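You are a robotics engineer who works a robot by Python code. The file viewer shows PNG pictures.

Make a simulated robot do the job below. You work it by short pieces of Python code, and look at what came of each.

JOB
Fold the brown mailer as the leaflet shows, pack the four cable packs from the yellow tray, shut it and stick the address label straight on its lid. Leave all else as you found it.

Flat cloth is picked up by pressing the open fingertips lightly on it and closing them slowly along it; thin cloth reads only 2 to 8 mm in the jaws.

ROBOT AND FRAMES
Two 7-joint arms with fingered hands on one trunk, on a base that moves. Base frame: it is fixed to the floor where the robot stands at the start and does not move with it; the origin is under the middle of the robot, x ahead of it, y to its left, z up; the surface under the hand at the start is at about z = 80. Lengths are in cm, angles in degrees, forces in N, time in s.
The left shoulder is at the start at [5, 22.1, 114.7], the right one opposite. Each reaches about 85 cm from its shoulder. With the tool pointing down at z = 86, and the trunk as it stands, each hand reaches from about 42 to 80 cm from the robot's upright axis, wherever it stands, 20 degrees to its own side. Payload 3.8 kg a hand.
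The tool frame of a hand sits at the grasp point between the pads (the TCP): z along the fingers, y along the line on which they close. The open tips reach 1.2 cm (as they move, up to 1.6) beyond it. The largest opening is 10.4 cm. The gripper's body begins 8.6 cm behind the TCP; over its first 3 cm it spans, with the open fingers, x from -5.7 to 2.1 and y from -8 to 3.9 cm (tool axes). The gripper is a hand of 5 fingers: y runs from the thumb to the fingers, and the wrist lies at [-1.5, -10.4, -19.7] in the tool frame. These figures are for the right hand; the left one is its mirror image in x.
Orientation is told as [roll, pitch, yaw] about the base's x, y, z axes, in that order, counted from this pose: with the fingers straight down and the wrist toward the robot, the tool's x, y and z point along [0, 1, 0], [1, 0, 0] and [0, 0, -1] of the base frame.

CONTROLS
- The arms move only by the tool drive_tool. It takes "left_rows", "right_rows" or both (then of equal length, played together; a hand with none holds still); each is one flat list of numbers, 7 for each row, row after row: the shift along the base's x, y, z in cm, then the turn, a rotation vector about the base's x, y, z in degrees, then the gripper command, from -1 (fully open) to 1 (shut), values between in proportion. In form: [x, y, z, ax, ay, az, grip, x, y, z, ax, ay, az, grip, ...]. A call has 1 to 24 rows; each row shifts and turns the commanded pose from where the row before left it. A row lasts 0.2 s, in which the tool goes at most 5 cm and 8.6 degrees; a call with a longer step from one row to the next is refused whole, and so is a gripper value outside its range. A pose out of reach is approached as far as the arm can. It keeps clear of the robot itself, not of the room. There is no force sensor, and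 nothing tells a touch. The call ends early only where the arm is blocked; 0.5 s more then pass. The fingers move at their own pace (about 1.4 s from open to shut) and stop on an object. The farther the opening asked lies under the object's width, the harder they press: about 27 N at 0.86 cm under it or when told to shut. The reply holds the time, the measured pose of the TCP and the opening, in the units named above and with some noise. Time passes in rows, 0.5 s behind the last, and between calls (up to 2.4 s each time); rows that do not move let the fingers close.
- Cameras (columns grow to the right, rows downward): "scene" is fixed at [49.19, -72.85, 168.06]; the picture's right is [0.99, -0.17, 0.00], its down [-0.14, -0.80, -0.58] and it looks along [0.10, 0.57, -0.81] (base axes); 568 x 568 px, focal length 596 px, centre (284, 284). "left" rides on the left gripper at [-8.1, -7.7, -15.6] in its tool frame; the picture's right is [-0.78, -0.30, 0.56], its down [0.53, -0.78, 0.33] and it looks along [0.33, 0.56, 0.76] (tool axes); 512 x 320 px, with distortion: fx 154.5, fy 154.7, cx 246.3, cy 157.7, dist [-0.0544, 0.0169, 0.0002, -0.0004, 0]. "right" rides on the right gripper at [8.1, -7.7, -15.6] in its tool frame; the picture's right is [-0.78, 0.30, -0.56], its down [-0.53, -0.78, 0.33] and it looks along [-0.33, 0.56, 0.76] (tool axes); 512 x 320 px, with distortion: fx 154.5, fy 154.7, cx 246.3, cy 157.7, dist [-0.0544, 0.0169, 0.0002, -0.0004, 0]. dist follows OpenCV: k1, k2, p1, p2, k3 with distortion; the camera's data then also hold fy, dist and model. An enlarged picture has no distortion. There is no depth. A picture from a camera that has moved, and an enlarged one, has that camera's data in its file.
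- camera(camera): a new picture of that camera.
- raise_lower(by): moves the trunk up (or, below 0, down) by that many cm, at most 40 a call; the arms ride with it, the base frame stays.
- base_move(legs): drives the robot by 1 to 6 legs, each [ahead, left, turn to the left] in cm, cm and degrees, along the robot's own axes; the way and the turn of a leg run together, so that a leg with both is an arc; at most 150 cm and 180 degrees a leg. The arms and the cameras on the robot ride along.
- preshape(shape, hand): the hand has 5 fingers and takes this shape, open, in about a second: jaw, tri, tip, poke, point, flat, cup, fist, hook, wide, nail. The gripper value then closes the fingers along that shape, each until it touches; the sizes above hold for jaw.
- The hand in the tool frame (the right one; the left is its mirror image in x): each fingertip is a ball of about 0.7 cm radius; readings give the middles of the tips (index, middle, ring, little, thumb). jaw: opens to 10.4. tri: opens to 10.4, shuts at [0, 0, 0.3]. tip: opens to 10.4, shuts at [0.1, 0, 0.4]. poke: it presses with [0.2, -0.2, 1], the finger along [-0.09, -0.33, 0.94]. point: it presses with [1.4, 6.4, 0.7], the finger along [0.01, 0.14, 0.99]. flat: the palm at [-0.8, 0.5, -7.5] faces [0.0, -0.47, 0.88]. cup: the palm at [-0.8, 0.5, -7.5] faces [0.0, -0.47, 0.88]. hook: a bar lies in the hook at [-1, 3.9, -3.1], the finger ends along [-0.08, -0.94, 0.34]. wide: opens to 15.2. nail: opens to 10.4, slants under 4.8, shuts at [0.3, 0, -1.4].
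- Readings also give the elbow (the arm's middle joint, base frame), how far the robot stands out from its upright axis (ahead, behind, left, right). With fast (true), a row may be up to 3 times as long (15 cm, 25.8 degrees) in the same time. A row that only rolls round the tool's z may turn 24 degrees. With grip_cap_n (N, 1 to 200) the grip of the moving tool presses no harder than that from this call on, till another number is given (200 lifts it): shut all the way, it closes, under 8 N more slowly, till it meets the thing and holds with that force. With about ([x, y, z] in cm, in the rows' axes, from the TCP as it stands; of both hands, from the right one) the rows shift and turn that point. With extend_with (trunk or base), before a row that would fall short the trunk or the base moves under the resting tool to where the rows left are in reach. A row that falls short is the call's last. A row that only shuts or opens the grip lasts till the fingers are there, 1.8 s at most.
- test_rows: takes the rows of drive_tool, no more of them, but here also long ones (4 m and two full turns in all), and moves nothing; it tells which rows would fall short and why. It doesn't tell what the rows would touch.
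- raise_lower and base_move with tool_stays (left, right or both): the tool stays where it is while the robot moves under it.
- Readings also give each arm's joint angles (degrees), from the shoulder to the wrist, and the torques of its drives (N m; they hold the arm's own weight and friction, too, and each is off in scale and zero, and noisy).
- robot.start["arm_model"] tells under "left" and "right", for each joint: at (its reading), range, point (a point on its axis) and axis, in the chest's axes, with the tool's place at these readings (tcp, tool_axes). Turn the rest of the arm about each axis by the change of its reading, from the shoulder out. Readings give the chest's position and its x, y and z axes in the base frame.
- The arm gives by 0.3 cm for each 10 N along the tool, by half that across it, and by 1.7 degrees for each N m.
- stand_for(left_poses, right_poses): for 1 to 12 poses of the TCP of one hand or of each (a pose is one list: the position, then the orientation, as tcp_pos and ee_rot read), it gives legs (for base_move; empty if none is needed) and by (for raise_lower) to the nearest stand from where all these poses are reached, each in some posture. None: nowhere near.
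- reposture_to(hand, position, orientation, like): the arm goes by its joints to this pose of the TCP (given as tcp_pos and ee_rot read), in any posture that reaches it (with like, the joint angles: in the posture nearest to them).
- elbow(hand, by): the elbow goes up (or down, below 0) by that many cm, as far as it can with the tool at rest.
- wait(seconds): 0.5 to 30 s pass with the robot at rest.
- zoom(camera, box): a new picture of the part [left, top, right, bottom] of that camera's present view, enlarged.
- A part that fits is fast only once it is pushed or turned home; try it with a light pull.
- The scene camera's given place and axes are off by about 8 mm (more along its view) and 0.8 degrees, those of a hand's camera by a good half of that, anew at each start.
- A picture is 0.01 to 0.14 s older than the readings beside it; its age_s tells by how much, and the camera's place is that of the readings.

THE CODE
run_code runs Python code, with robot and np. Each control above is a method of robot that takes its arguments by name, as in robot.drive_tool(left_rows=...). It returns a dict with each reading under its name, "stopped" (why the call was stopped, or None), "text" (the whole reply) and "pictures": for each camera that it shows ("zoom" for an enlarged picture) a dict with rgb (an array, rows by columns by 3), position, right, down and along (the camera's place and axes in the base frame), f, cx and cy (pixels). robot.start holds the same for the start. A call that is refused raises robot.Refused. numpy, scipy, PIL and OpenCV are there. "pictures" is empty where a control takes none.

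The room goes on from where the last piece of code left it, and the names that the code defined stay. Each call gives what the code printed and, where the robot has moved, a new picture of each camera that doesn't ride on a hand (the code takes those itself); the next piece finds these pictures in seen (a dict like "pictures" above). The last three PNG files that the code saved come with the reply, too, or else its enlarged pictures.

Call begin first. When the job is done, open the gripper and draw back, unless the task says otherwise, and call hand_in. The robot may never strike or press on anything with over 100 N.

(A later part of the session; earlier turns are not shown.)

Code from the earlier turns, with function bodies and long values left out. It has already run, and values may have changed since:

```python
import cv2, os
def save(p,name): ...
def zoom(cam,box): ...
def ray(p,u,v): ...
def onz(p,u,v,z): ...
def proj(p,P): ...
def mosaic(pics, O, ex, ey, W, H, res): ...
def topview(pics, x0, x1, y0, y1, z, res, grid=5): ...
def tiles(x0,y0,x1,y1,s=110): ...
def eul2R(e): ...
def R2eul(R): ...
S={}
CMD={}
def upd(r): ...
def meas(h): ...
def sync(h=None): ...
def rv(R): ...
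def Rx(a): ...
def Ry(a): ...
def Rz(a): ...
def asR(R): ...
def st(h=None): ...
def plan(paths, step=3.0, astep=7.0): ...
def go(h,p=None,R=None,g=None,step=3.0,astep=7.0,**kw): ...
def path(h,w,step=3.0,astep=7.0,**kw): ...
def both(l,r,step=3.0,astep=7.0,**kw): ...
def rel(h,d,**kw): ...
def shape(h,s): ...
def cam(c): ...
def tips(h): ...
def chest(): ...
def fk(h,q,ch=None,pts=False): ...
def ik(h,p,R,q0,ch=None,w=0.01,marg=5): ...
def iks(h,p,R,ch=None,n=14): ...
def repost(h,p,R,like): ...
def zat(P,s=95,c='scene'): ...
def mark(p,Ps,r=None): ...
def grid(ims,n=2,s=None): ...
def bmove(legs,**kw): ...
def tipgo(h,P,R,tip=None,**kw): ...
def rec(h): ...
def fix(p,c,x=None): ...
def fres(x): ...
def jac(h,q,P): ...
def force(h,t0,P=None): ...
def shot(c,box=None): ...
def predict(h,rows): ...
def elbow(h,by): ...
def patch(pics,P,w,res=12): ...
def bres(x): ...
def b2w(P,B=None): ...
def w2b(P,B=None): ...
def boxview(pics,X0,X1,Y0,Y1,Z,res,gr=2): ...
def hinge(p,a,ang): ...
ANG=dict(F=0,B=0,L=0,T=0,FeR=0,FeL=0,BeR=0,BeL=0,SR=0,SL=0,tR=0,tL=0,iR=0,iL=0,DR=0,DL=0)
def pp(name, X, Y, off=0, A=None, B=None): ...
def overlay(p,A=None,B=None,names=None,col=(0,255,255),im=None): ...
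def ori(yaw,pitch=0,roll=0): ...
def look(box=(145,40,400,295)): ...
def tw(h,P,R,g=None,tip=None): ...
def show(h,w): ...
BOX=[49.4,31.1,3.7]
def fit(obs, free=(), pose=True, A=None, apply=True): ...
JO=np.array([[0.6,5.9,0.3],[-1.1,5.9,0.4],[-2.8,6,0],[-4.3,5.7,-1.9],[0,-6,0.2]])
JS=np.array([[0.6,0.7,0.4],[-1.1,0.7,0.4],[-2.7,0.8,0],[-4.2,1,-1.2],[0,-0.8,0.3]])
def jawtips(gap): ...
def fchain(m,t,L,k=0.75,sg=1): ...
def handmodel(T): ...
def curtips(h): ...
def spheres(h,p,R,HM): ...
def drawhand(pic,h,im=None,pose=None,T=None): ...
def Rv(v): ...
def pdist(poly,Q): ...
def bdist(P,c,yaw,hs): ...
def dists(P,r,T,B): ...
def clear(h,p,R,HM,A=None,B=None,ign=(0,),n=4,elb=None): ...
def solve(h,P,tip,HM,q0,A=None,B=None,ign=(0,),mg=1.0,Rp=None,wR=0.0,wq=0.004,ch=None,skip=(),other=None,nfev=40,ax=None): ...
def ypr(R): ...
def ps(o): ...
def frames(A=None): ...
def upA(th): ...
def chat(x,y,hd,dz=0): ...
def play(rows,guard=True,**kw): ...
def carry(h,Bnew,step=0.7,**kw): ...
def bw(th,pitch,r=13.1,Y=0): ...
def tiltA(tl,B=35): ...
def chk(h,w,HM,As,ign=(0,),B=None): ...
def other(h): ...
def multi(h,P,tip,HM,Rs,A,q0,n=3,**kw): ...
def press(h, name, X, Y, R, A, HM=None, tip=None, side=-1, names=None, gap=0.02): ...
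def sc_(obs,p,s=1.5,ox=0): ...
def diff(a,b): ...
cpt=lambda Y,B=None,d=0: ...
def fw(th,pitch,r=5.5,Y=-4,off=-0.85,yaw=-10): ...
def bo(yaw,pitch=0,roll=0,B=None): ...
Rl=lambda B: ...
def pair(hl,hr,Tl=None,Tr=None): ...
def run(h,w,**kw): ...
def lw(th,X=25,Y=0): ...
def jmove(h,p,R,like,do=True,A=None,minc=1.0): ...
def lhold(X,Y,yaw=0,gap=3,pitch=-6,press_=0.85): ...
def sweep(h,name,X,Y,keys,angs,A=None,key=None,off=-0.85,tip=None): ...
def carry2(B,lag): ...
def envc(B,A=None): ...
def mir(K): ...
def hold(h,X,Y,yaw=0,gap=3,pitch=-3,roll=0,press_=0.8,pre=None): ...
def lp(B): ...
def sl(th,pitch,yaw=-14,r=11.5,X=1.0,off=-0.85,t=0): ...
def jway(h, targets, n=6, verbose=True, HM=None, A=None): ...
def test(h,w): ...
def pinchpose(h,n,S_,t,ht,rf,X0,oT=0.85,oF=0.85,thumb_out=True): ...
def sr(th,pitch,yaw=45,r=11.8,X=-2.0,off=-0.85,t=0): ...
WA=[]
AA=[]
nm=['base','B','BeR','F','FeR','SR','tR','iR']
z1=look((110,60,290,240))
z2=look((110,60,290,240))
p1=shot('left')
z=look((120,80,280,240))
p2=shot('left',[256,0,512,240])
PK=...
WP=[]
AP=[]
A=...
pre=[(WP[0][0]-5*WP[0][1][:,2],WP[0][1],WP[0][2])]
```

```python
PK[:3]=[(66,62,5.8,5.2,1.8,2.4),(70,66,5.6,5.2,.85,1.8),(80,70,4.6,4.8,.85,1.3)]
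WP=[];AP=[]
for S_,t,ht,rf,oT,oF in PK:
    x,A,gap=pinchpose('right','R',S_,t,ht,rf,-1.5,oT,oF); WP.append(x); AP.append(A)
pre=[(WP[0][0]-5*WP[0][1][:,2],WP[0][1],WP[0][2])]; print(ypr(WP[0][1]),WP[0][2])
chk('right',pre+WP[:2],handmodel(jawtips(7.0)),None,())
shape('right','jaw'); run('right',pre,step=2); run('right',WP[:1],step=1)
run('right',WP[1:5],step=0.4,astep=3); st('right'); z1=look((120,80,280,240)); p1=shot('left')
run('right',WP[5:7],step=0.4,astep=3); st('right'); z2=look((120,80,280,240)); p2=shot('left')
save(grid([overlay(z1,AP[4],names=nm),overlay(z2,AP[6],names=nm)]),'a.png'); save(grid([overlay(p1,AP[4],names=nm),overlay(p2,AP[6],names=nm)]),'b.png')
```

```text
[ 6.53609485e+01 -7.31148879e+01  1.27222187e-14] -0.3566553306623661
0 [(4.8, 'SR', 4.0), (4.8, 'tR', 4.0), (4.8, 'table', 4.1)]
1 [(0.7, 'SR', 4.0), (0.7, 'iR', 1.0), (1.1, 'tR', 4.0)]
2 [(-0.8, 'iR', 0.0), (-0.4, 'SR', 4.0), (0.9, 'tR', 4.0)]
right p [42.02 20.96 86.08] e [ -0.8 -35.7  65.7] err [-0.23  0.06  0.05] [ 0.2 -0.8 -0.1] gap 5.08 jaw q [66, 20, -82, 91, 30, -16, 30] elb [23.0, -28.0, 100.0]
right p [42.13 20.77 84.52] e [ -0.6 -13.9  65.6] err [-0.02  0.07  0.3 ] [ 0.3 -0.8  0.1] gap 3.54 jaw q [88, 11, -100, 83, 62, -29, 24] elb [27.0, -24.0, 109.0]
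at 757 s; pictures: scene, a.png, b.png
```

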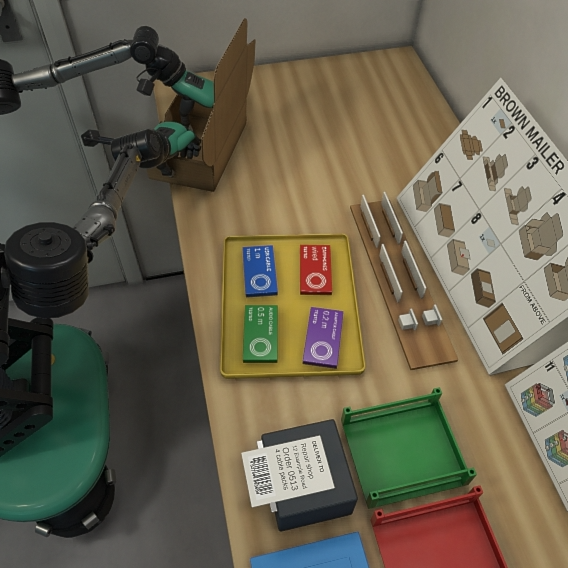

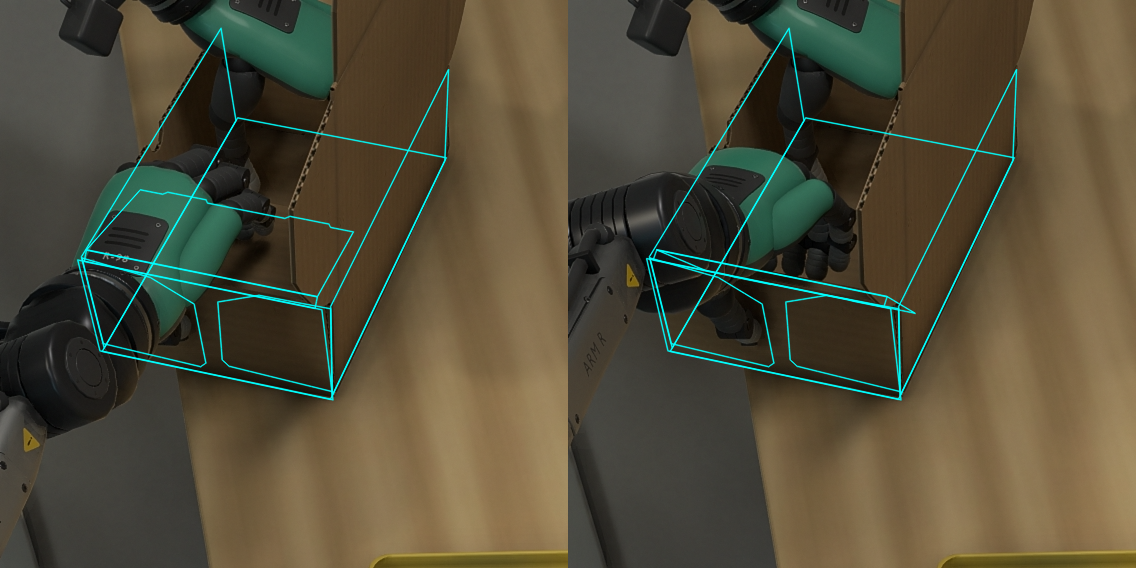

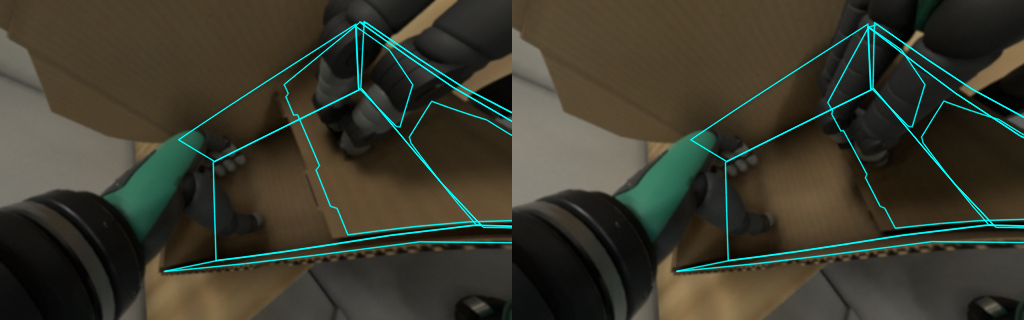

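```python
run('right',WP[7:],step=0.3,astep=2); st('right'); print(w2b(tips('right'))[[0,1,4]].round(2).tolist())
R=bo(90,0,0)
path('right',[(b2w([-1.2,-9.9,3.0]),R,1-2.9/5.2),(b2w([-1.2,-9.75,1.7]),R,1-3.2/5.2)],step=0.25); st('right'); print(w2b(tips('right'))[[0,1,4]].round(2).tolist()); p1=shot('left',[256,0,512,240])
path('right',[(b2w([-1.2,-y,z_]),R,g) for y,z_,g in((10.0,1.75,0.5),(10.3,1.85,0.62),(10.6,1.9,0.74),(10.8,1.9,0.85),(10.9,1.9,1))],step=0.15,grip_cap_n=200); upd(robot.wait(seconds=1.0))
st('right'); print(w2b(tips('right'))[[0,1,4]].round(2).tolist())
A={'SR':90,'tR':90,'iR':90}; p2=shot('left',[256,0,512,240]); save(grid([p1,overlay(p2,A,names=nm)]),'b.png')
```

```text
right p [41.9  20.23 83.95] e [-0.5 -3.5 65.6] err [-0.06 -0.05  0.4 ] [-0.  -0.5  0.2] gap 2.42 jaw q [91, 6, -100, 77, 74, -38, 16] elb [28.0, -21.0, 110.0]
[[-2.07, -8.44, 3.75], [-0.42, -8.45, 3.75], [-1.56, -11.95, 3.63]]
right p [42.36 20.69 81.95] e [-0.2 -0.3 65.6] err [-0.04  0.18  0.25] [ 0.2 -0.3  0.2] gap 3.12 jaw q [89, 2, -100, 71, 78, -40, 11] elb [27.0, -19.0, 109.0]
[[-1.85, -7.52, 1.55], [-0.23, -7.39, 1.64], [-1.23, -11.98, 1.6]]
right p [41.88 19.76 81.8 ] e [-0.1 -0.3 65.7] err [-0.04  0.29 -0.1 ] [ 0.2 -0.2  0.3] gap 0.87 jaw q [90, 4, -102, 74, 77, -39, 13] elb [27.0, -20.0, 110.0]
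[[-2.26, -9.72, 1.49], [-0.16, -9.67, 1.47], [-1.37, -11.41, 1.72]]
at 766 s; pictures: scene, b.png
```

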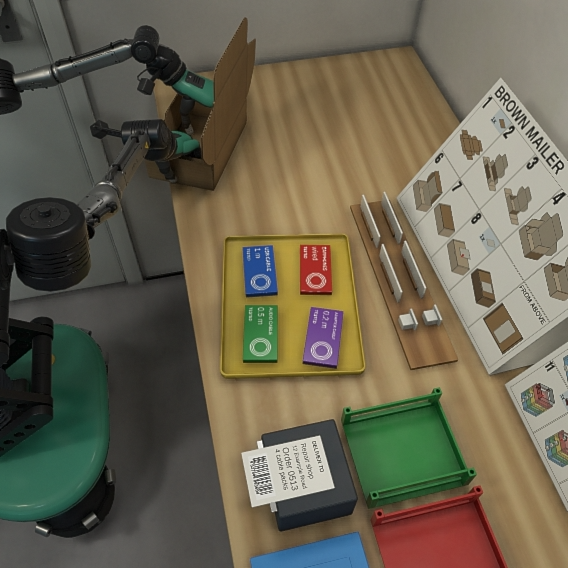

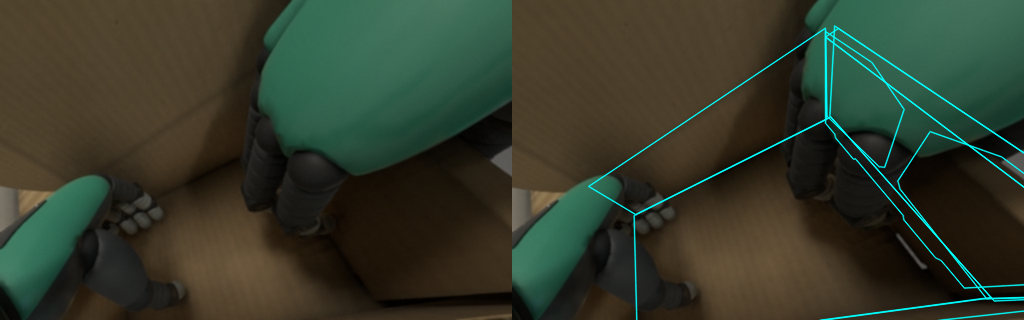

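```python
go('right',g=0.35); go('right',b2w([-1.2,-10.9,10.5]),step=1.5); run('right',[(b2w([-1,-22,14]),bo(80,-15))],step=2); st('right')
ANG.update(SR=90,tR=90,iR=90)
p2=shot('left',[256,40,512,280]); p3=shot('left',[380,130,480,230]); save(grid([p2,p3]),'b.png'); z=look((120,70,280,230)); save(grid([z,overlay(z)]),'a.png')
```

```text
right p [37.46  9.69 94.1 ] e [ -0.5 -15.4  55.8] err [-0.01  0.4   0.1 ] [ 0.1 -0.6  0.3] gap 3.47 jaw q [98, 36, -96, 119, 50, -42, 48] elb [25.0, -36.0, 114.0]
at 770 s; pictures: scene, b.png, a.png
```

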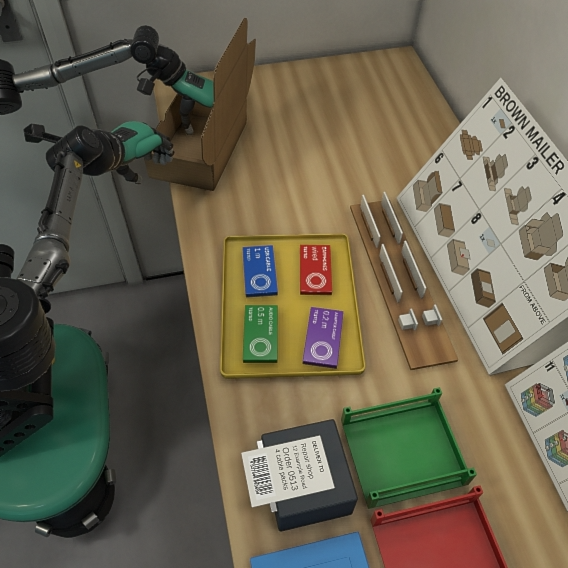

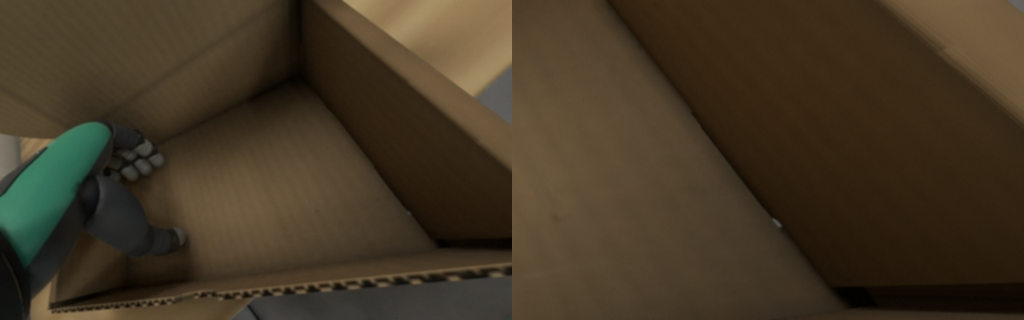

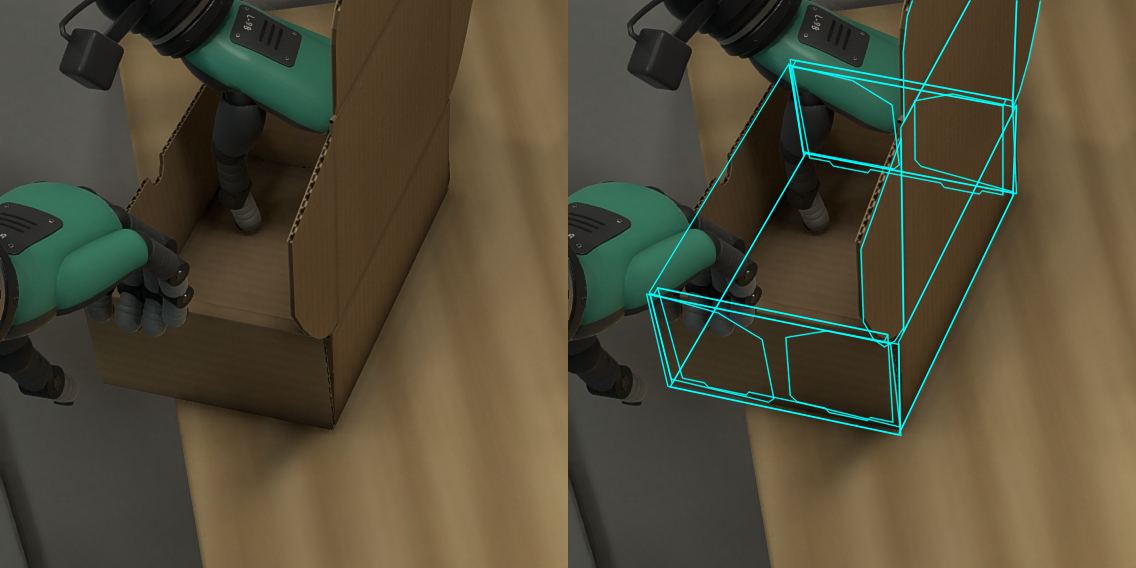

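```python
BOX[0]+=0.1; BOX[1]+=0.3
run('right',[([44,-22,97],ori(20,-10))]); st('right')
rel('left',[0,0,2.5],step=1); go('left',b2w([0,3,4]),step=1); go('left',b2w([-1,2.5,11]),step=2)
lag=-12; R=bo(lag,-2); G=pp('F',-7.15-3.8,-0.5,0); Gb=w2b(G)
w=[(G+[0,0,7.5],R,1-4/5.2),(G,R)]; Bs=[[50,27,-12],[52.5,23.5,5],[54,20,25]]
w2=[(b2w(Gb,B),bo(lag,-2,0,B)) for B in Bs]; show('left',w+w2); chk('left',w,handmodel(jawtips(4)),None,())
for B in Bs: print(B,envc(B))
print(test('left',w+w2))
```

```text
right p [ 44.02 -21.78  96.75] e [ -0.1 -10.2  20.5] err [ 0.02  0.22 -0.25] [-0.  -0.2  0.5] gap 3.47 jaw q [101, 81, -92, 126, 63, -49, 38] elb [8.0, -50.0, 115.0]
1 0.0 elb [ 4. 42. 95.] wr [ 33.  40. 111.] [ 26.  42.   3. 108.  65. -87. -23.]
3 0.0 elb [ 2. 41. 93.] wr [ 33.  40. 103.] [ 18.  40.   2. 105.  62. -78. -29.]
5 0.0 elb [ 4. 36. 90.] wr [ 34.  30. 103.] [ 22.  28.  -7. 111.  34. -79.  -1.]
7 0.0 elb [ 7. 30. 89.] wr [ 35.  20. 103.] [ 27.  17. -17. 109.  10. -85.  21.]
8 0.0 elb [ 9. 27. 89.] wr [ 36.  15. 103.] [ 31.  11. -22. 105.  -2. -89.  32.]
0 [(3.9, 'F', 4.0), (8.7, 'iL', 3.0), (8.7, 'tL', 3.0)]
1 [(1.7, 'F', 0.0), (2.7, 'base', 1.0), (2.9, 'table', 4.0)]
[50, 27, -12] {'tray': 11.9, 'rack': 21.7, 'wall': 17.3}
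[52.5, 23.5, 5] {'tray': 9.4, 'rack': 15.0, 'wall': 18.0}
[54, 20, 25] {'tray': 3.9, 'rack': 9.9, 'wall': 19.9}
every row is in reach
left fingertips at the last pose, as now bent (base frame): [[51.5, 17.1, 83.9], [51.2, 18.8, 83.9], [50.8, 20.3, 84.3], [50.6, 21.9, 85.5], [43.7, 15.8, 83.7]]
at 777 s; pictures: scene
```

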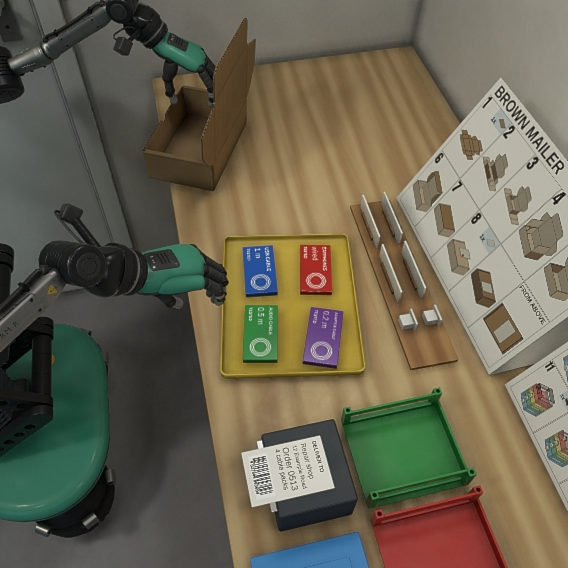

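```python
elbow('left',-3)
run('left',w[:1],step=2); run('left',w[1:],step=1.2); go('left',g=1,grip_cap_n=20); st('left'); rel('left',[0,0,0.1]); Gb=w2b(CMD['left'][0])
for B in Bs: go('left',b2w(Gb,B),bo(lag,-2,0,B),step=0.6,astep=2); BOX[:]=B
rel('left',[0,0,-0.15]); go('left',g=0.2); rel('left',[0,0,8],step=2); run('left',[([42,32,97],ori(5,-15))]); st('left')
elbow('right',-12)
z=look((160,30,400,270)); save(cv2.resize(overlay(z),None,fx=1.5,fy=1.5,interpolation=cv2.INTER_CUBIC),'a.png')
zp=look((215,228,371,384)); save(cv2.resize(zp['rgb'],None,fx=1.7,fy=1.7,interpolation=cv2.INTER_CUBIC),'b.png')
```

```text
left p [47.48 32.07 91.09] e [ -0.4  -2.1 -14.4] err [-0.31  0.21  0.09] [-0.4  0.   0.2] gap 6.68 jaw q [35, 27, 2, 102, 38, -90, -10] elb [10.0, 36.0, 92.0]
left p [40.79 32.09 84.29] e [ -0.4  -2.  -36.4] err [-0.1   0.36  0.36] [-0.3  0.2  0.2] gap 0.0 jaw q [20, 29, 9, 105, 54, -88, -34] elb [3.0, 37.0, 90.0]
left p [41.88 32.33 97.26] e [ -0.2 -15.    5. ] err [-0.12  0.33  0.26] [-0.2 -0.  -0.1] gap 4.14 jaw q [21, 30, 8, 128, 27, -88, 14] elb [3.0, 37.0, 91.0]
right p [ 44.14 -21.64  96.83] e [ -0.2 -10.2  20.6] err [ 0.14  0.36 -0.17] [-0.1 -0.3  0.6] gap 3.47 jaw q [32, 63, -16, 126, 56, -69, 25] elb [8.0, -48.0, 103.0]
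at 798 s; pictures: scene, a.png, b.png
```

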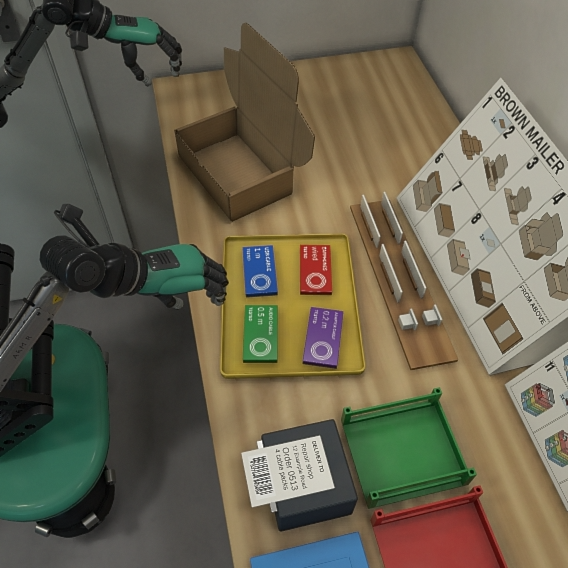

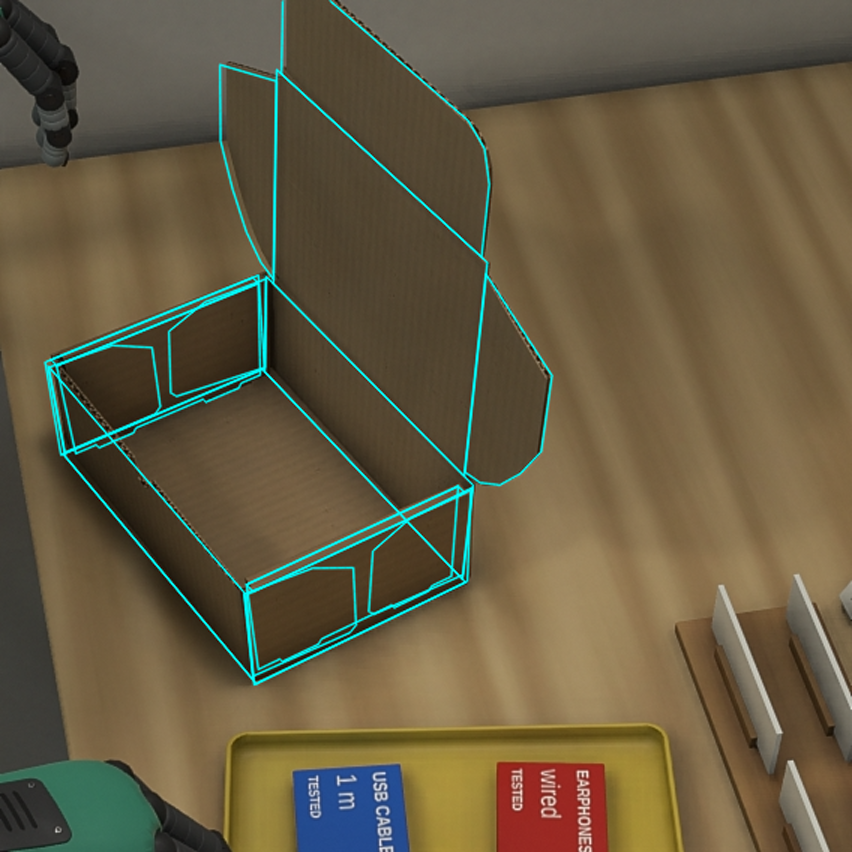

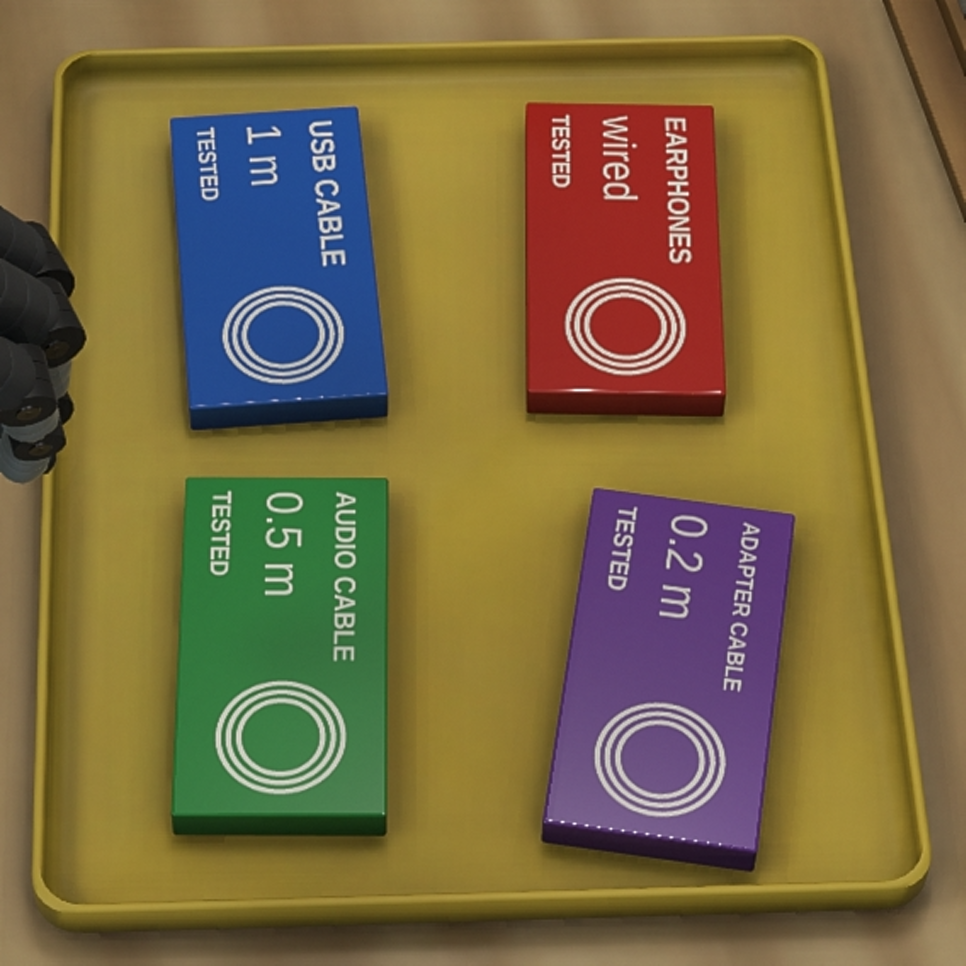

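```python
import inspect
print(BOX,ANG)
p=look([0,0,568,568]) if False else None
r=robot.camera(camera='scene'); print(r['text'][:1500])
save(r['pictures']['scene']['rgb'],'a.png')
```

```text
[54, 20, 25] {'F': 89.01202542709095, 'B': 85.86410268324593, 'L': 0, 'T': 0, 'FeR': 87.21551269568543, 'FeL': 91, 'BeR': 88.79634567464656, 'BeL': 88, 'SR': 90, 'SL': 90, 'tR': 90, 'tL': 90, 'iR': 90, 'iL': 90, 'DR': 0, 'DL': 0}
taken
at 798 s; pictures: a.png
```

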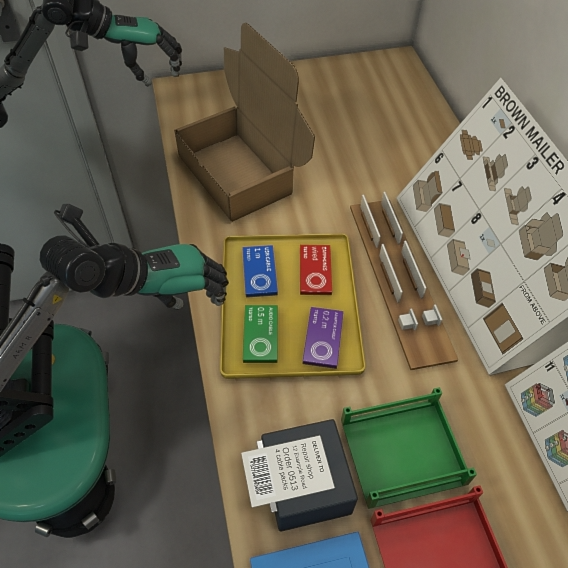

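```python
zp2=look((215,225,375,385))
z6=look((400,140,520,260))
save(zp2,'a.png'); save(z6,'b.png')
```

```text
at 798 s; pictures: a.png, b.png
```

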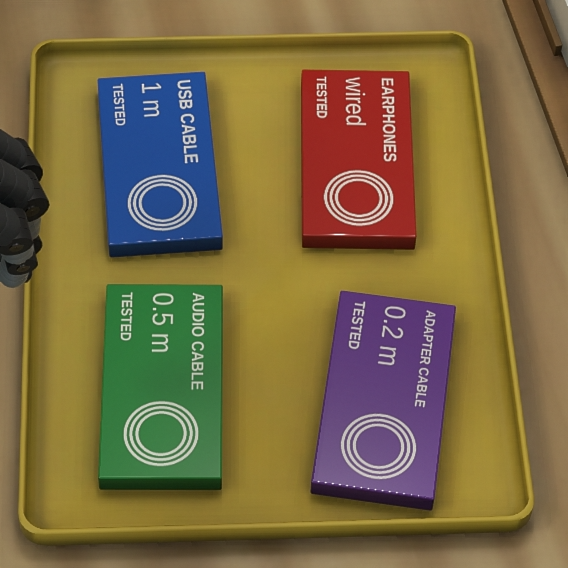

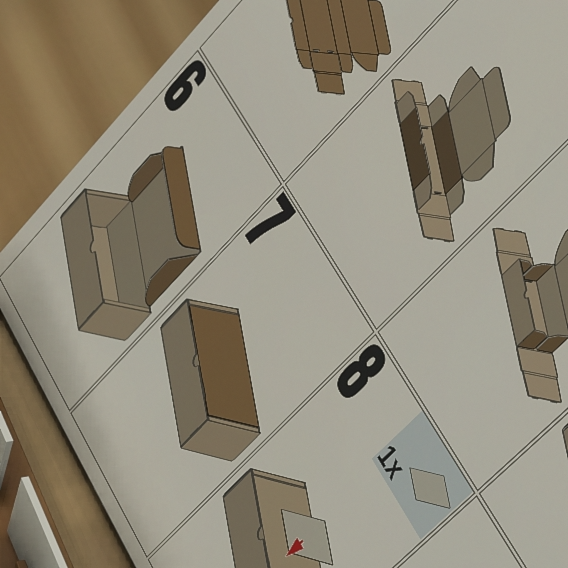

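```python
C={'blue':[(170,119),(357,107),(387,395),(190,408)],'red':[(526,103),(713,106),(725,393),(527,391)],'green':[(186,478),(388,478),(386,816),(172,816)],'purple':[(594,488),(796,514),(756,850),(543,822)]}
Bt={'blue':[(191,430),(387,416)],'red':[(527,413),(724,416)],'green':[(173,834),(386,835)],'purple':[(542,840),(753,870)]}
f_=lambda uv:((uv[0]+.5)/1.7-.5,(uv[1]+.5)/1.7-.5)
PK={}
for n in C:
    for zb in [80.3]:
        b=[onz(zp,*f_(c),zb) for c in Bt[n]]
        # height
        hs=[]
        for bb,c in zip(b,[C[n][3],C[n][2]]):
            zs=np.arange(80.5,83,0.02); d=[np.linalg.norm(onz(zp,*f_(c),z)[:2]-bb[:2]) for z in zs]; hs.append(zs[np.argmin(d)])
        zt=np.mean(hs)
        P=np.array([onz(zp,*f_(c),81.6) for c in C[n]])
        c=P.mean(0); ex=(P[1]+P[2]-P[0]-P[3])/2; ey=(P[0]+P[1]-P[2]-P[3])/2
        yaw=(np.degrees(np.arctan2(ex[1],ex[0]))+2*(np.degrees(np.arctan2(ey[1],ey[0]))-90))/3
        PK[n]=(c,yaw)
        print(n,np.round(hs,2),c.round(2),np.linalg.norm(ex).round(2),np.linalg.norm(ey).round(2),np.degrees(np.arctan2(ex[1],ex[0])).round(1),(np.degrees(np.arctan2(ey[1],ey[0]))-90).round(1))
print(S.keys()); print(S['robot x, y, heading'],S['stands out']); st()
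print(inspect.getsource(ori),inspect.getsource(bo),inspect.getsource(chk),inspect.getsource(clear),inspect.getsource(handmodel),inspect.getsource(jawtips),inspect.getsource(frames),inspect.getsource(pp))
```

```text
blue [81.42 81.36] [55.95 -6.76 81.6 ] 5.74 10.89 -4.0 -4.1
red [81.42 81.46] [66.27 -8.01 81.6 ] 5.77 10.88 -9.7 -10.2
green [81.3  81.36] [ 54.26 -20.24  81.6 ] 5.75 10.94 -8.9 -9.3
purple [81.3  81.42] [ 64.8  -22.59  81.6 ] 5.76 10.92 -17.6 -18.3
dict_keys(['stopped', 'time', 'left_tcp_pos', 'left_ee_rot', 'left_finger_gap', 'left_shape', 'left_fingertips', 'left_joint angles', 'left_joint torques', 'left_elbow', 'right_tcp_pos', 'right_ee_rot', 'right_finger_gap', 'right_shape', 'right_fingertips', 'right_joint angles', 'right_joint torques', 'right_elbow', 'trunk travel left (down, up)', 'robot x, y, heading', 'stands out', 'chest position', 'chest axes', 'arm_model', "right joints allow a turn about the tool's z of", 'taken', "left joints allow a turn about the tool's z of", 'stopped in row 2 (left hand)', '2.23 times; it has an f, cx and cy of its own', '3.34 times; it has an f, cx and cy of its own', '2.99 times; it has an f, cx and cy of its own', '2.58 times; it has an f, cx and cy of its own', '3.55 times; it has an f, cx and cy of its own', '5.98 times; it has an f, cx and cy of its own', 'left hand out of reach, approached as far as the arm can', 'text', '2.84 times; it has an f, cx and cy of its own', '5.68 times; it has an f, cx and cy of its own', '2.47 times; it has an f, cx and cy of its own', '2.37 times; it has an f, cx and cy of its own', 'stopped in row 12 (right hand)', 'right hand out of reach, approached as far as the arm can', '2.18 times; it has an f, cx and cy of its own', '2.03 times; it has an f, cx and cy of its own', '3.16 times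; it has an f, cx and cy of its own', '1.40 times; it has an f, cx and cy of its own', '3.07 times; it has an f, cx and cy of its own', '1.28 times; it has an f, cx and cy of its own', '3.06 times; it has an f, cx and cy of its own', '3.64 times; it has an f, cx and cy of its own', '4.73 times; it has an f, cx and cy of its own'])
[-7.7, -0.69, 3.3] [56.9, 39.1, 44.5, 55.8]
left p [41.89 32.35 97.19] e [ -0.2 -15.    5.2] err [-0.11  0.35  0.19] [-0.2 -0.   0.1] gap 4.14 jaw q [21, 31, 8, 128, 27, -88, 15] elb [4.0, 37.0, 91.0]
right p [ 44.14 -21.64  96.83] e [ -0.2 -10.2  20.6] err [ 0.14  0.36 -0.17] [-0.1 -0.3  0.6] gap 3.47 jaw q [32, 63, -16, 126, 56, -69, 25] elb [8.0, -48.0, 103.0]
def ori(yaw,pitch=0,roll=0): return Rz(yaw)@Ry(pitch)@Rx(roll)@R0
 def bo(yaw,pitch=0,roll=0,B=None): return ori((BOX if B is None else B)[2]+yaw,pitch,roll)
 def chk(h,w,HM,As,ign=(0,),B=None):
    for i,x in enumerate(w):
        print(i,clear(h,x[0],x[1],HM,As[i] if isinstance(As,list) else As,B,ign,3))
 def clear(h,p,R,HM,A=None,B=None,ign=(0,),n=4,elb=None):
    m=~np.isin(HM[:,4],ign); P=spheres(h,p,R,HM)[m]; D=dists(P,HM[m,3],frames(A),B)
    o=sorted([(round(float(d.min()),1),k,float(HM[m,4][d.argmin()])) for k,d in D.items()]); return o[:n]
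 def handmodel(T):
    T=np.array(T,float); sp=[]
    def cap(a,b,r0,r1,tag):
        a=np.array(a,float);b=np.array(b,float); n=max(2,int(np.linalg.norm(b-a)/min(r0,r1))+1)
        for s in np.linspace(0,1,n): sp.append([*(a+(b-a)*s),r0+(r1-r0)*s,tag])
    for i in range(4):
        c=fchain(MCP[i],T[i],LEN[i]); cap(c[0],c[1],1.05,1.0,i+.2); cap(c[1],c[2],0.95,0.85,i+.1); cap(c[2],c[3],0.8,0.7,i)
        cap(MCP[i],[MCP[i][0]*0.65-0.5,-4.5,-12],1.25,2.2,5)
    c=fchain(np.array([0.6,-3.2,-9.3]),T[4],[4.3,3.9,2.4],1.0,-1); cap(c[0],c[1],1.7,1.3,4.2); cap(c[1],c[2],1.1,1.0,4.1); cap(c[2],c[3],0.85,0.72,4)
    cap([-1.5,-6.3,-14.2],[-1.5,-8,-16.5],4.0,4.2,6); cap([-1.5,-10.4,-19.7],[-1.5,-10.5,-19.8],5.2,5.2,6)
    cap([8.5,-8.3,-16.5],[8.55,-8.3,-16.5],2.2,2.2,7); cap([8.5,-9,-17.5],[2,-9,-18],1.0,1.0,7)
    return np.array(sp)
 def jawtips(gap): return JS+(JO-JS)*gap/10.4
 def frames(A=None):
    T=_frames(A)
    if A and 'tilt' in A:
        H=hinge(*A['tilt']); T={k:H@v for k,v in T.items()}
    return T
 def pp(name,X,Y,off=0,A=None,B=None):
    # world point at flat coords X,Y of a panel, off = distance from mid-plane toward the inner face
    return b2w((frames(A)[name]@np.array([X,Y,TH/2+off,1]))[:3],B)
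at 798 s; pictures: none, as the robot has not moved
```

```python
bmove([[5,0,7]])
st()
for n in C:
    P=np.array([onz(zp,*f_(c),81.4) for c in C[n]]); PK[n]=(P.mean(0),PK[n][1])
print(PK)
c,y=PK['blue']
w=[(c*[1,1,0]+[0,0,88],ori(y)),(c*[1,1,0]+[0,0,81.7],ori(y)),(c*[1,1,0]+[0,0,93],ori(y)),(b2w([-1,-16,13]),bo(0)),(b2w([0,0,13]),bo(0)),(b2w([0,0,1.7]),bo(0))]
print(test('right',w)); show('right',w)
print(JS,JO)
for gap in [5.75,7,7.5,8]:
    HM=handmodel(jawtips(gap))
    for X in [-0.5,0,0.5]:
        print(gap,X,clear('right',b2w([X,0,1.7]),bo(0),HM,None,None,(),4))
```

```text
base [-3.0, -0.15, 10.2] out [56.7, 36.0, 44.4, 55.9]
left p [42.11 38.67 97.38] e [ -0.2 -15.1  12.2] err [0. 0. 0.] [0. 0. 0.] gap 4.14 jaw q [21, 31, 8, 128, 27, -88, 15] elb [4.0, 39.0, 91.0]
right p [ 51.09 -14.59  96.92] e [ -0.2 -10.3  27.7] err [0. 0. 0.] [0. 0. 0.] gap 3.47 jaw q [32, 63, -16, 126, 56, -69, 25] elb [19.0, -45.0, 103.0]
{'blue': (array([55.97114797, -6.61102557, 81.4       ]), np.float64(-4.087459120482642)), 'red': (array([66.31321227, -7.85786623, 81.4       ]), np.float64(-10.016234312597076)), 'green': (array([ 54.27187121, -20.11367583,  81.4       ]), np.float64(-9.133957713374514)), 'purple': (array([ 64.83324081, -22.47127218,  81.4       ]), np.float64(-18.033094072778695))}
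every row is in reach
right fingertips at the last pose, as now bent (base frame): [[55.9, 21.6, 81.2], [56.7, 19.9, 81.2], [57.3, 18.6, 81.6], [58.1, 17.3, 82.8], [51.7, 19.0, 81.3]]
1 0.0 elb [ 24. -36.  97.] wr [ 43. -12. 110.] [ 44.  42. -33. 115.  29. -87.  44.]
3 0.0 elb [ 25. -32.  95.] wr [ 45.  -7. 105.] [ 46.  32. -40. 104.  19. -89.  53.]
5 0.0 elb [ 26. -32.  96.] wr [ 45.  -7. 107.] [ 48.  32. -39. 105.  20. -92.  53.]
7 0.0 elb [ 29. -29.  98.] wr [ 47.  -5. 113.] [ 57.  27. -39. 101.  26. -94.  43.]
9 0.0 elb [ 31. -24. 100.] wr [ 51.  -1. 113.] [ 64.  18. -42.  85.  33. -83.  26.]
11 0.0 elb [ 31. -17. 100.] wr [ 47.   9. 113.] [ 67.   6. -49.  80.  26. -85.  34.]
13 0.0 elb [ 30. -14.  99.] wr [ 45.  14. 107.] [ 64.  -1. -54.  73.  21. -79.  39.]
14 0.0 elb [ 29. -14.  97.] wr [ 45.  14. 101.] [ 60.  -1. -56.  69.  18. -72.  40.]
[[ 0.6  0.7  0.4]
 [-1.1  0.7  0.4]
 [-2.7  0.8  0. ]
 [-4.2  1.  -1.2]
 [ 0.  -0.8  0.3]] [[ 0.6  5.9  0.3]
 [-1.1  5.9  0.4]
 [-2.8  6.   0. ]
 [-4.3  5.7 -1.9]
 [ 0.  -6.   0.2]]
5.75 -0.5 [(0.0, 'F', 4.2), (0.3, 'base', 1.0), (0.6, 'table', 1.0), (1.5, 'B', 1.2)]
5.75 0 [(0.3, 'base', 1.0), (0.5, 'F', 4.2), (0.6, 'table', 1.0), (1.0, 'B', 1.2)]
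5.75 0.5 [(0.3, 'base', 1.0), (0.6, 'B', 1.2), (0.6, 'table', 1.0), (1.0, 'F', 4.2)]
7 -0.5 [(-0.2, 'F', 4.2), (0.3, 'base', 1.0), (0.6, 'table', 1.0), (1.3, 'B', 1.2)]
7 0 [(0.3, 'F', 4.2), (0.3, 'base', 1.0), (0.6, 'table', 1.0), (0.8, 'B', 1.2)]
7 0.5 [(0.3, 'B', 1.2), (0.3, 'base', 1.0), (0.6, 'table', 1.0), (0.8, 'F', 4.2)]
7.5 -0.5 [(-0.2, 'F', 4.2), (0.3, 'base', 1.0), (0.6, 'table', 1.0), (1.2, 'B', 1.2)]
7.5 0 [(0.2, 'F', 4.2), (0.3, 'base', 1.0), (0.6, 'table', 1.0), (0.7, 'B', 1.2)]
7.5 0.5 [(0.2, 'B', 1.2), (0.3, 'base', 1.0), (0.6, 'table', 1.0), (0.7, 'F', 4.2)]
8 -0.5 [(-0.3, 'F', 4.1), (0.3, 'base', 1.0), (0.6, 'table', 1.0), (1.2, 'B', 1.2)]
8 0 [(0.2, 'F', 4.1), (0.3, 'base', 1.0), (0.6, 'table', 1.0), (0.7, 'B', 1.2)]
8 0.5 [(0.2, 'B', 1.2), (0.3, 'base', 1.0), (0.6, 'table', 1.0), (0.7, 'F', 4.1)]
at 799 s; pictures: scene
```

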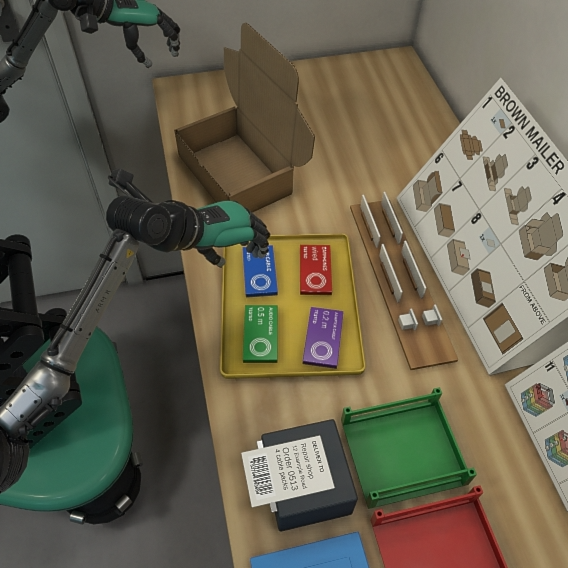

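```python
c,y=PK['blue']
run('right',[(c*[1,1,0]+[0,0,92],ori(y),1-8/5.2),(c*[1,1,0]+[0,0,85],ori(y))])
st('right'); print(curtips('right').round(2))
def pkc(n,z=81.4):
    c,y=PK[n]; return [c*[1,1,0]+[0,0,z]+Rz(y)@np.array([a*2.88,b*5.45,0]) for a,b in [(-1,1),(1,1),(1,-1),(-1,-1)]]
p=shot('right'); pz=shot('right',(140,40,400,300))
save(mark(pz,pkc('blue')+pkc('red')+pkc('green')+pkc('purple')+list(tips('right'))),'a.png'); save(p,'b.png')
```

```text
right p [56.14 -6.35 84.91] e [-0.2  0.1 -4.2] err [ 0.17  0.26 -0.09] [-0.2  0.1 -0.1] gap 8.0 jaw q [47, 34, -42, 104, 20, -89, 55] elb [26.0, -32.0, 96.0]
[[ 0.57  4.73  0.43]
 [-1.04  4.73  0.39]
 [-2.79  4.65 -0.01]
 [-4.37  4.87 -1.54]
 [ 0.07 -4.78  0.31]]
at 802 s; pictures: scene, a.png, b.png
```

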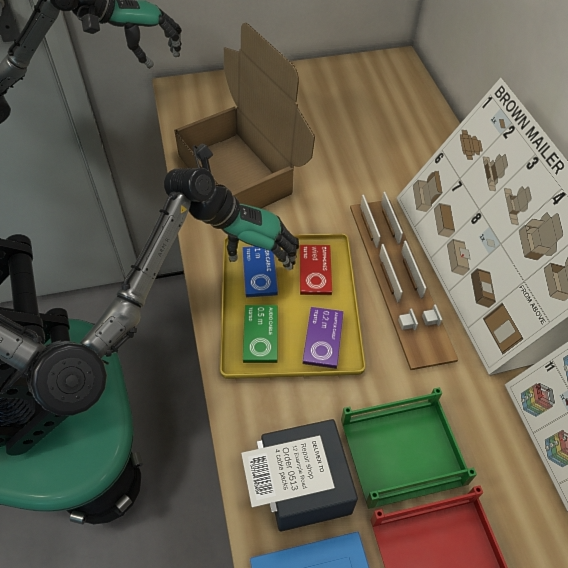

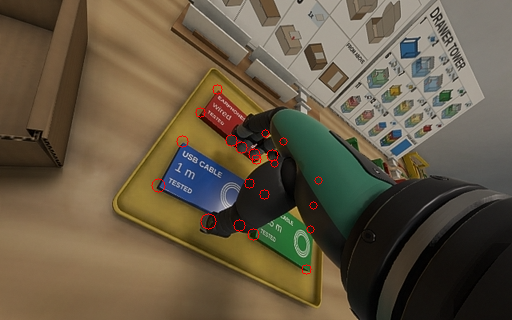

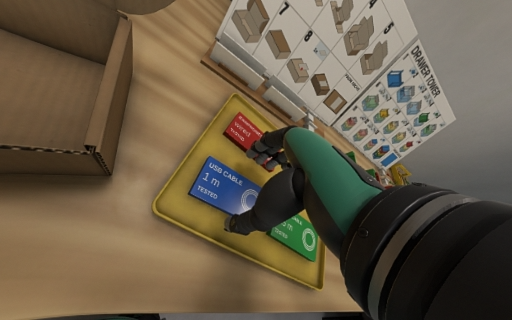

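```python
def pick(n,zg=81.5,cap=15):
    c,y=PK[n]; H=c*[1,1,0]+Rz(y)@np.array([0,0.3,0])-[0.1,0.15,0]
    go('right',H+[0,0,83],ori(y),step=1.5); t0=np.array(S['right_joint torques'])
    go('right',H+[0,0,zg],step=0.5); st('right'); print('F',force('right',t0,meas('right')[0]).round(1),tips('right')[[0,1,2,4]].round(2).tolist())
    go('right',g=1-4.5/5.2,grip_cap_n=cap); st('right'); print(tips('right')[[0,1,2,4]].round(2).tolist())
    go('right',H+[0,0,zg+4],step=1.0); st('right')
pick('blue')
save(look((200,190,360,350)),'a.png'); save(shot('right',(140,80,340,280)),'b.png')
```

```text
right p [56.   -6.37 81.45] e [-0.2  0.  -4.2] err [ 0.11  0.09 -0.05] [-0.2  0.  -0.1] gap 8.0 jaw q [45, 34, -44, 102, 18, -84, 57] elb [25.0, -32.0, 95.0]
F [1.2 0.8 1.3] [[60.76, -6.15, 81.02], [60.64, -7.75, 81.06], [60.43, -9.49, 81.47], [51.24, -5.95, 81.14]]
right p [55.98 -6.38 81.46] e [-0.1  0.  -4.2] err [ 0.09  0.08 -0.04] [-0.1  0.  -0.1] gap 5.29 jaw q [45, 34, -44, 102, 18, -84, 57] elb [25.0, -32.0, 95.0]
[[59.2, -5.99, 81.05], [59.16, -7.79, 81.18], [59.1, -9.43, 81.33], [52.34, -6.16, 81.09]]
right p [55.83 -6.3  85.5 ] e [-0.2  0.1 -4.2] err [-0.06  0.16  0.  ] [-0.2  0.1 -0.1] gap 4.97 jaw q [48, 34, -42, 105, 21, -90, 56] elb [26.0, -32.0, 96.0]
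at 806 s; pictures: scene, a.png, b.png
```

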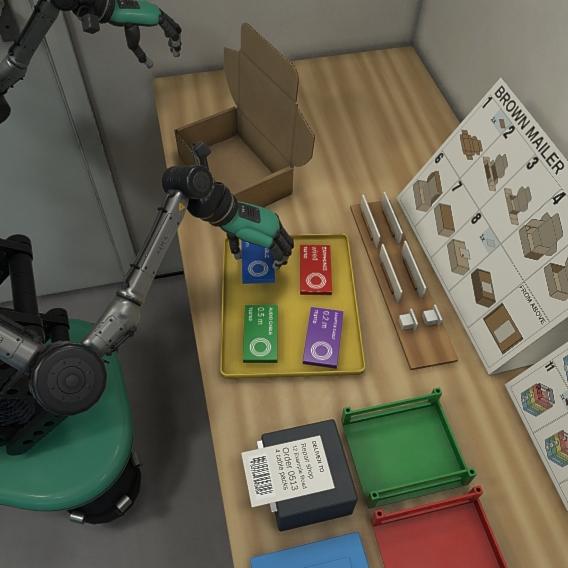

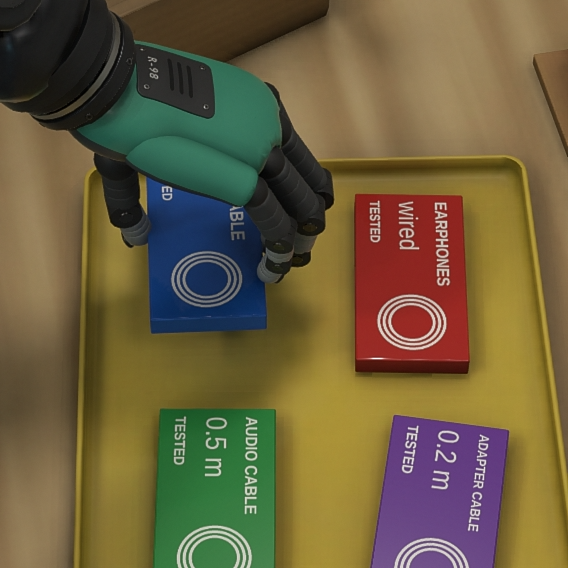

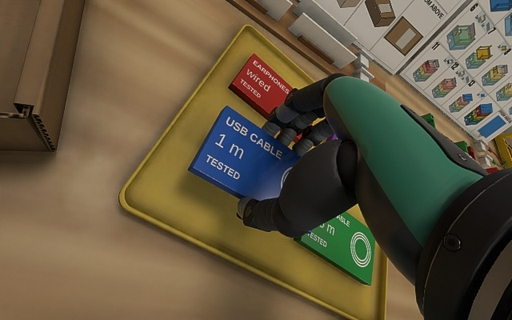

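```python
pa=look((200,190,360,350)); pb=shot('right',(140,80,340,280)); st('right'); print(tips('right').round(2).tolist(), curtips('right').round(2).tolist())
def tri(obs):
    A=np.zeros((3,3)); b=np.zeros(3)
    for p,u,v in obs:
        d=ray(p,u,v); d=d/np.linalg.norm(d); M=np.eye(3)-np.outer(d,d); A+=M; b+=M@np.array(p['position'])
    return np.linalg.solve(A,b)
for z in [84.5,85,85.5,86]:
    a,b=onz(pa,150,318,z),onz(pa,266,314,z); c_,d_=onz(pb,188,168,z),onz(pb,225,107,z)
    print(z,a.round(2),b.round(2),np.linalg.norm(a-b).round(2),'|',c_.round(2),d_.round(2),np.linalg.norm(c_-d_).round(2),np.linalg.norm(a-c_).round(2))
save(pa,'a.png'); save(pb,'b.png')
```

```text
right p [55.83 -6.3  85.5 ] e [-0.2  0.1 -4.2] err [-0.06  0.16  0.  ] [-0.2  0.1 -0.1] gap 4.97 jaw q [48, 34, -42, 105, 21, -90, 56] elb [26.0, -32.0, 96.0]
[[58.99, -6.0, 85.0], [58.89, -7.64, 85.05], [58.72, -9.26, 85.47], [58.32, -10.72, 86.68], [52.3, -5.91, 85.26]] [[0.53, 3.13, 0.49], [-1.11, 3.15, 0.45], [-2.74, 3.1, 0.03], [-4.23, 2.8, -1.17], [0.13, -3.55, 0.25]]
84.5 [ 52.35 -10.88  84.5 ] [ 58.08 -11.51  84.5 ] 5.77 | [53.37 -1.01 84.5 ] [59.35 -1.78 84.5 ] 6.03 9.93
85 [ 52.33 -11.25  85.  ] [ 58.03 -11.88  85.  ] 5.73 | [53.22 -0.91 85.  ] [59.03 -1.65 85.  ] 5.85 10.38
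85.5 [ 52.3  -11.62  85.5 ] [ 57.97 -12.25  85.5 ] 5.7 | [53.07 -0.8  85.5 ] [58.7  -1.53 85.5 ] 5.68 10.85
86 [ 52.28 -11.99  86.  ] [ 57.91 -12.62  86.  ] 5.66 | [52.93 -0.7  86.  ] [58.38 -1.4  86.  ] 5.5 11.31
at 806 s; pictures: a.png, b.png
```

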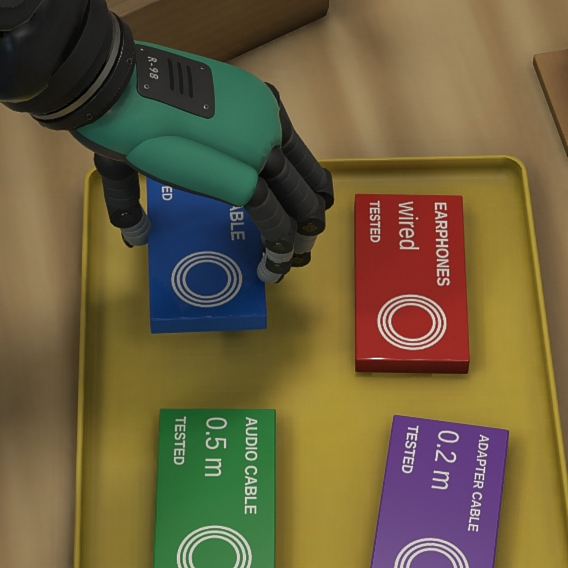

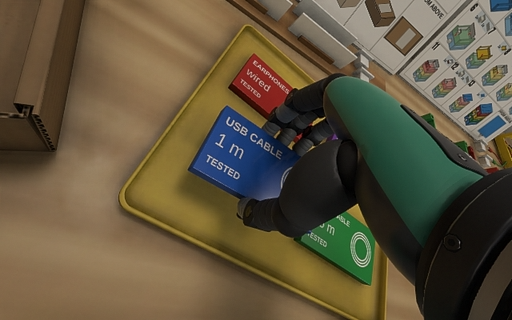

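```python
p0,R_=meas('right')
w=[(p0*[1,1,0]+[0,0,92],R_),(b2w([-1.5,-17,12]),bo(1)),(b2w([-1,0,12]),bo(1)),(b2w([0.2,0.2,10]),bo(1)),(b2w([0.2,0.2,5]),bo(1))]
HM=handmodel(curtips('right')); chk('right',w,HM,None,())
run('right',w,step=2.5); st('right')
pa=look((130,20,330,220)); save(overlay(pa),'a.png'); save(shot('right'),'b.png')
```

```text
0 [(8.6, 'tray', 0.0), (10.8, 'table', 0.0), (12.5, 'SR', 4.0)]
1 [(3.8, 'DR', 1.2), (5.8, 'SR', 0.0), (5.8, 'tR', 0.0)]
2 [(3.0, 'L', 1.2), (4.5, 'F', 4.0), (5.3, 'T', 1.2)]
3 [(1.7, 'L', 1.2), (3.8, 'F', 4.0), (3.9, 'B', 1.1)]
4 [(1.3, 'F', 4.1), (1.3, 'L', 1.2), (1.6, 'B', 1.1)]
right p [54.01 20.17 85.05] e [ 0.   0.1 25.9] err [-0.09 -0.1   0.05] [-0.   0.1 -0.1] gap 4.96 jaw q [63, 0, -57, 73, 22, -76, 40] elb [30.0, -14.0, 99.0]
at 810 s; pictures: scene, a.png, b.png
```

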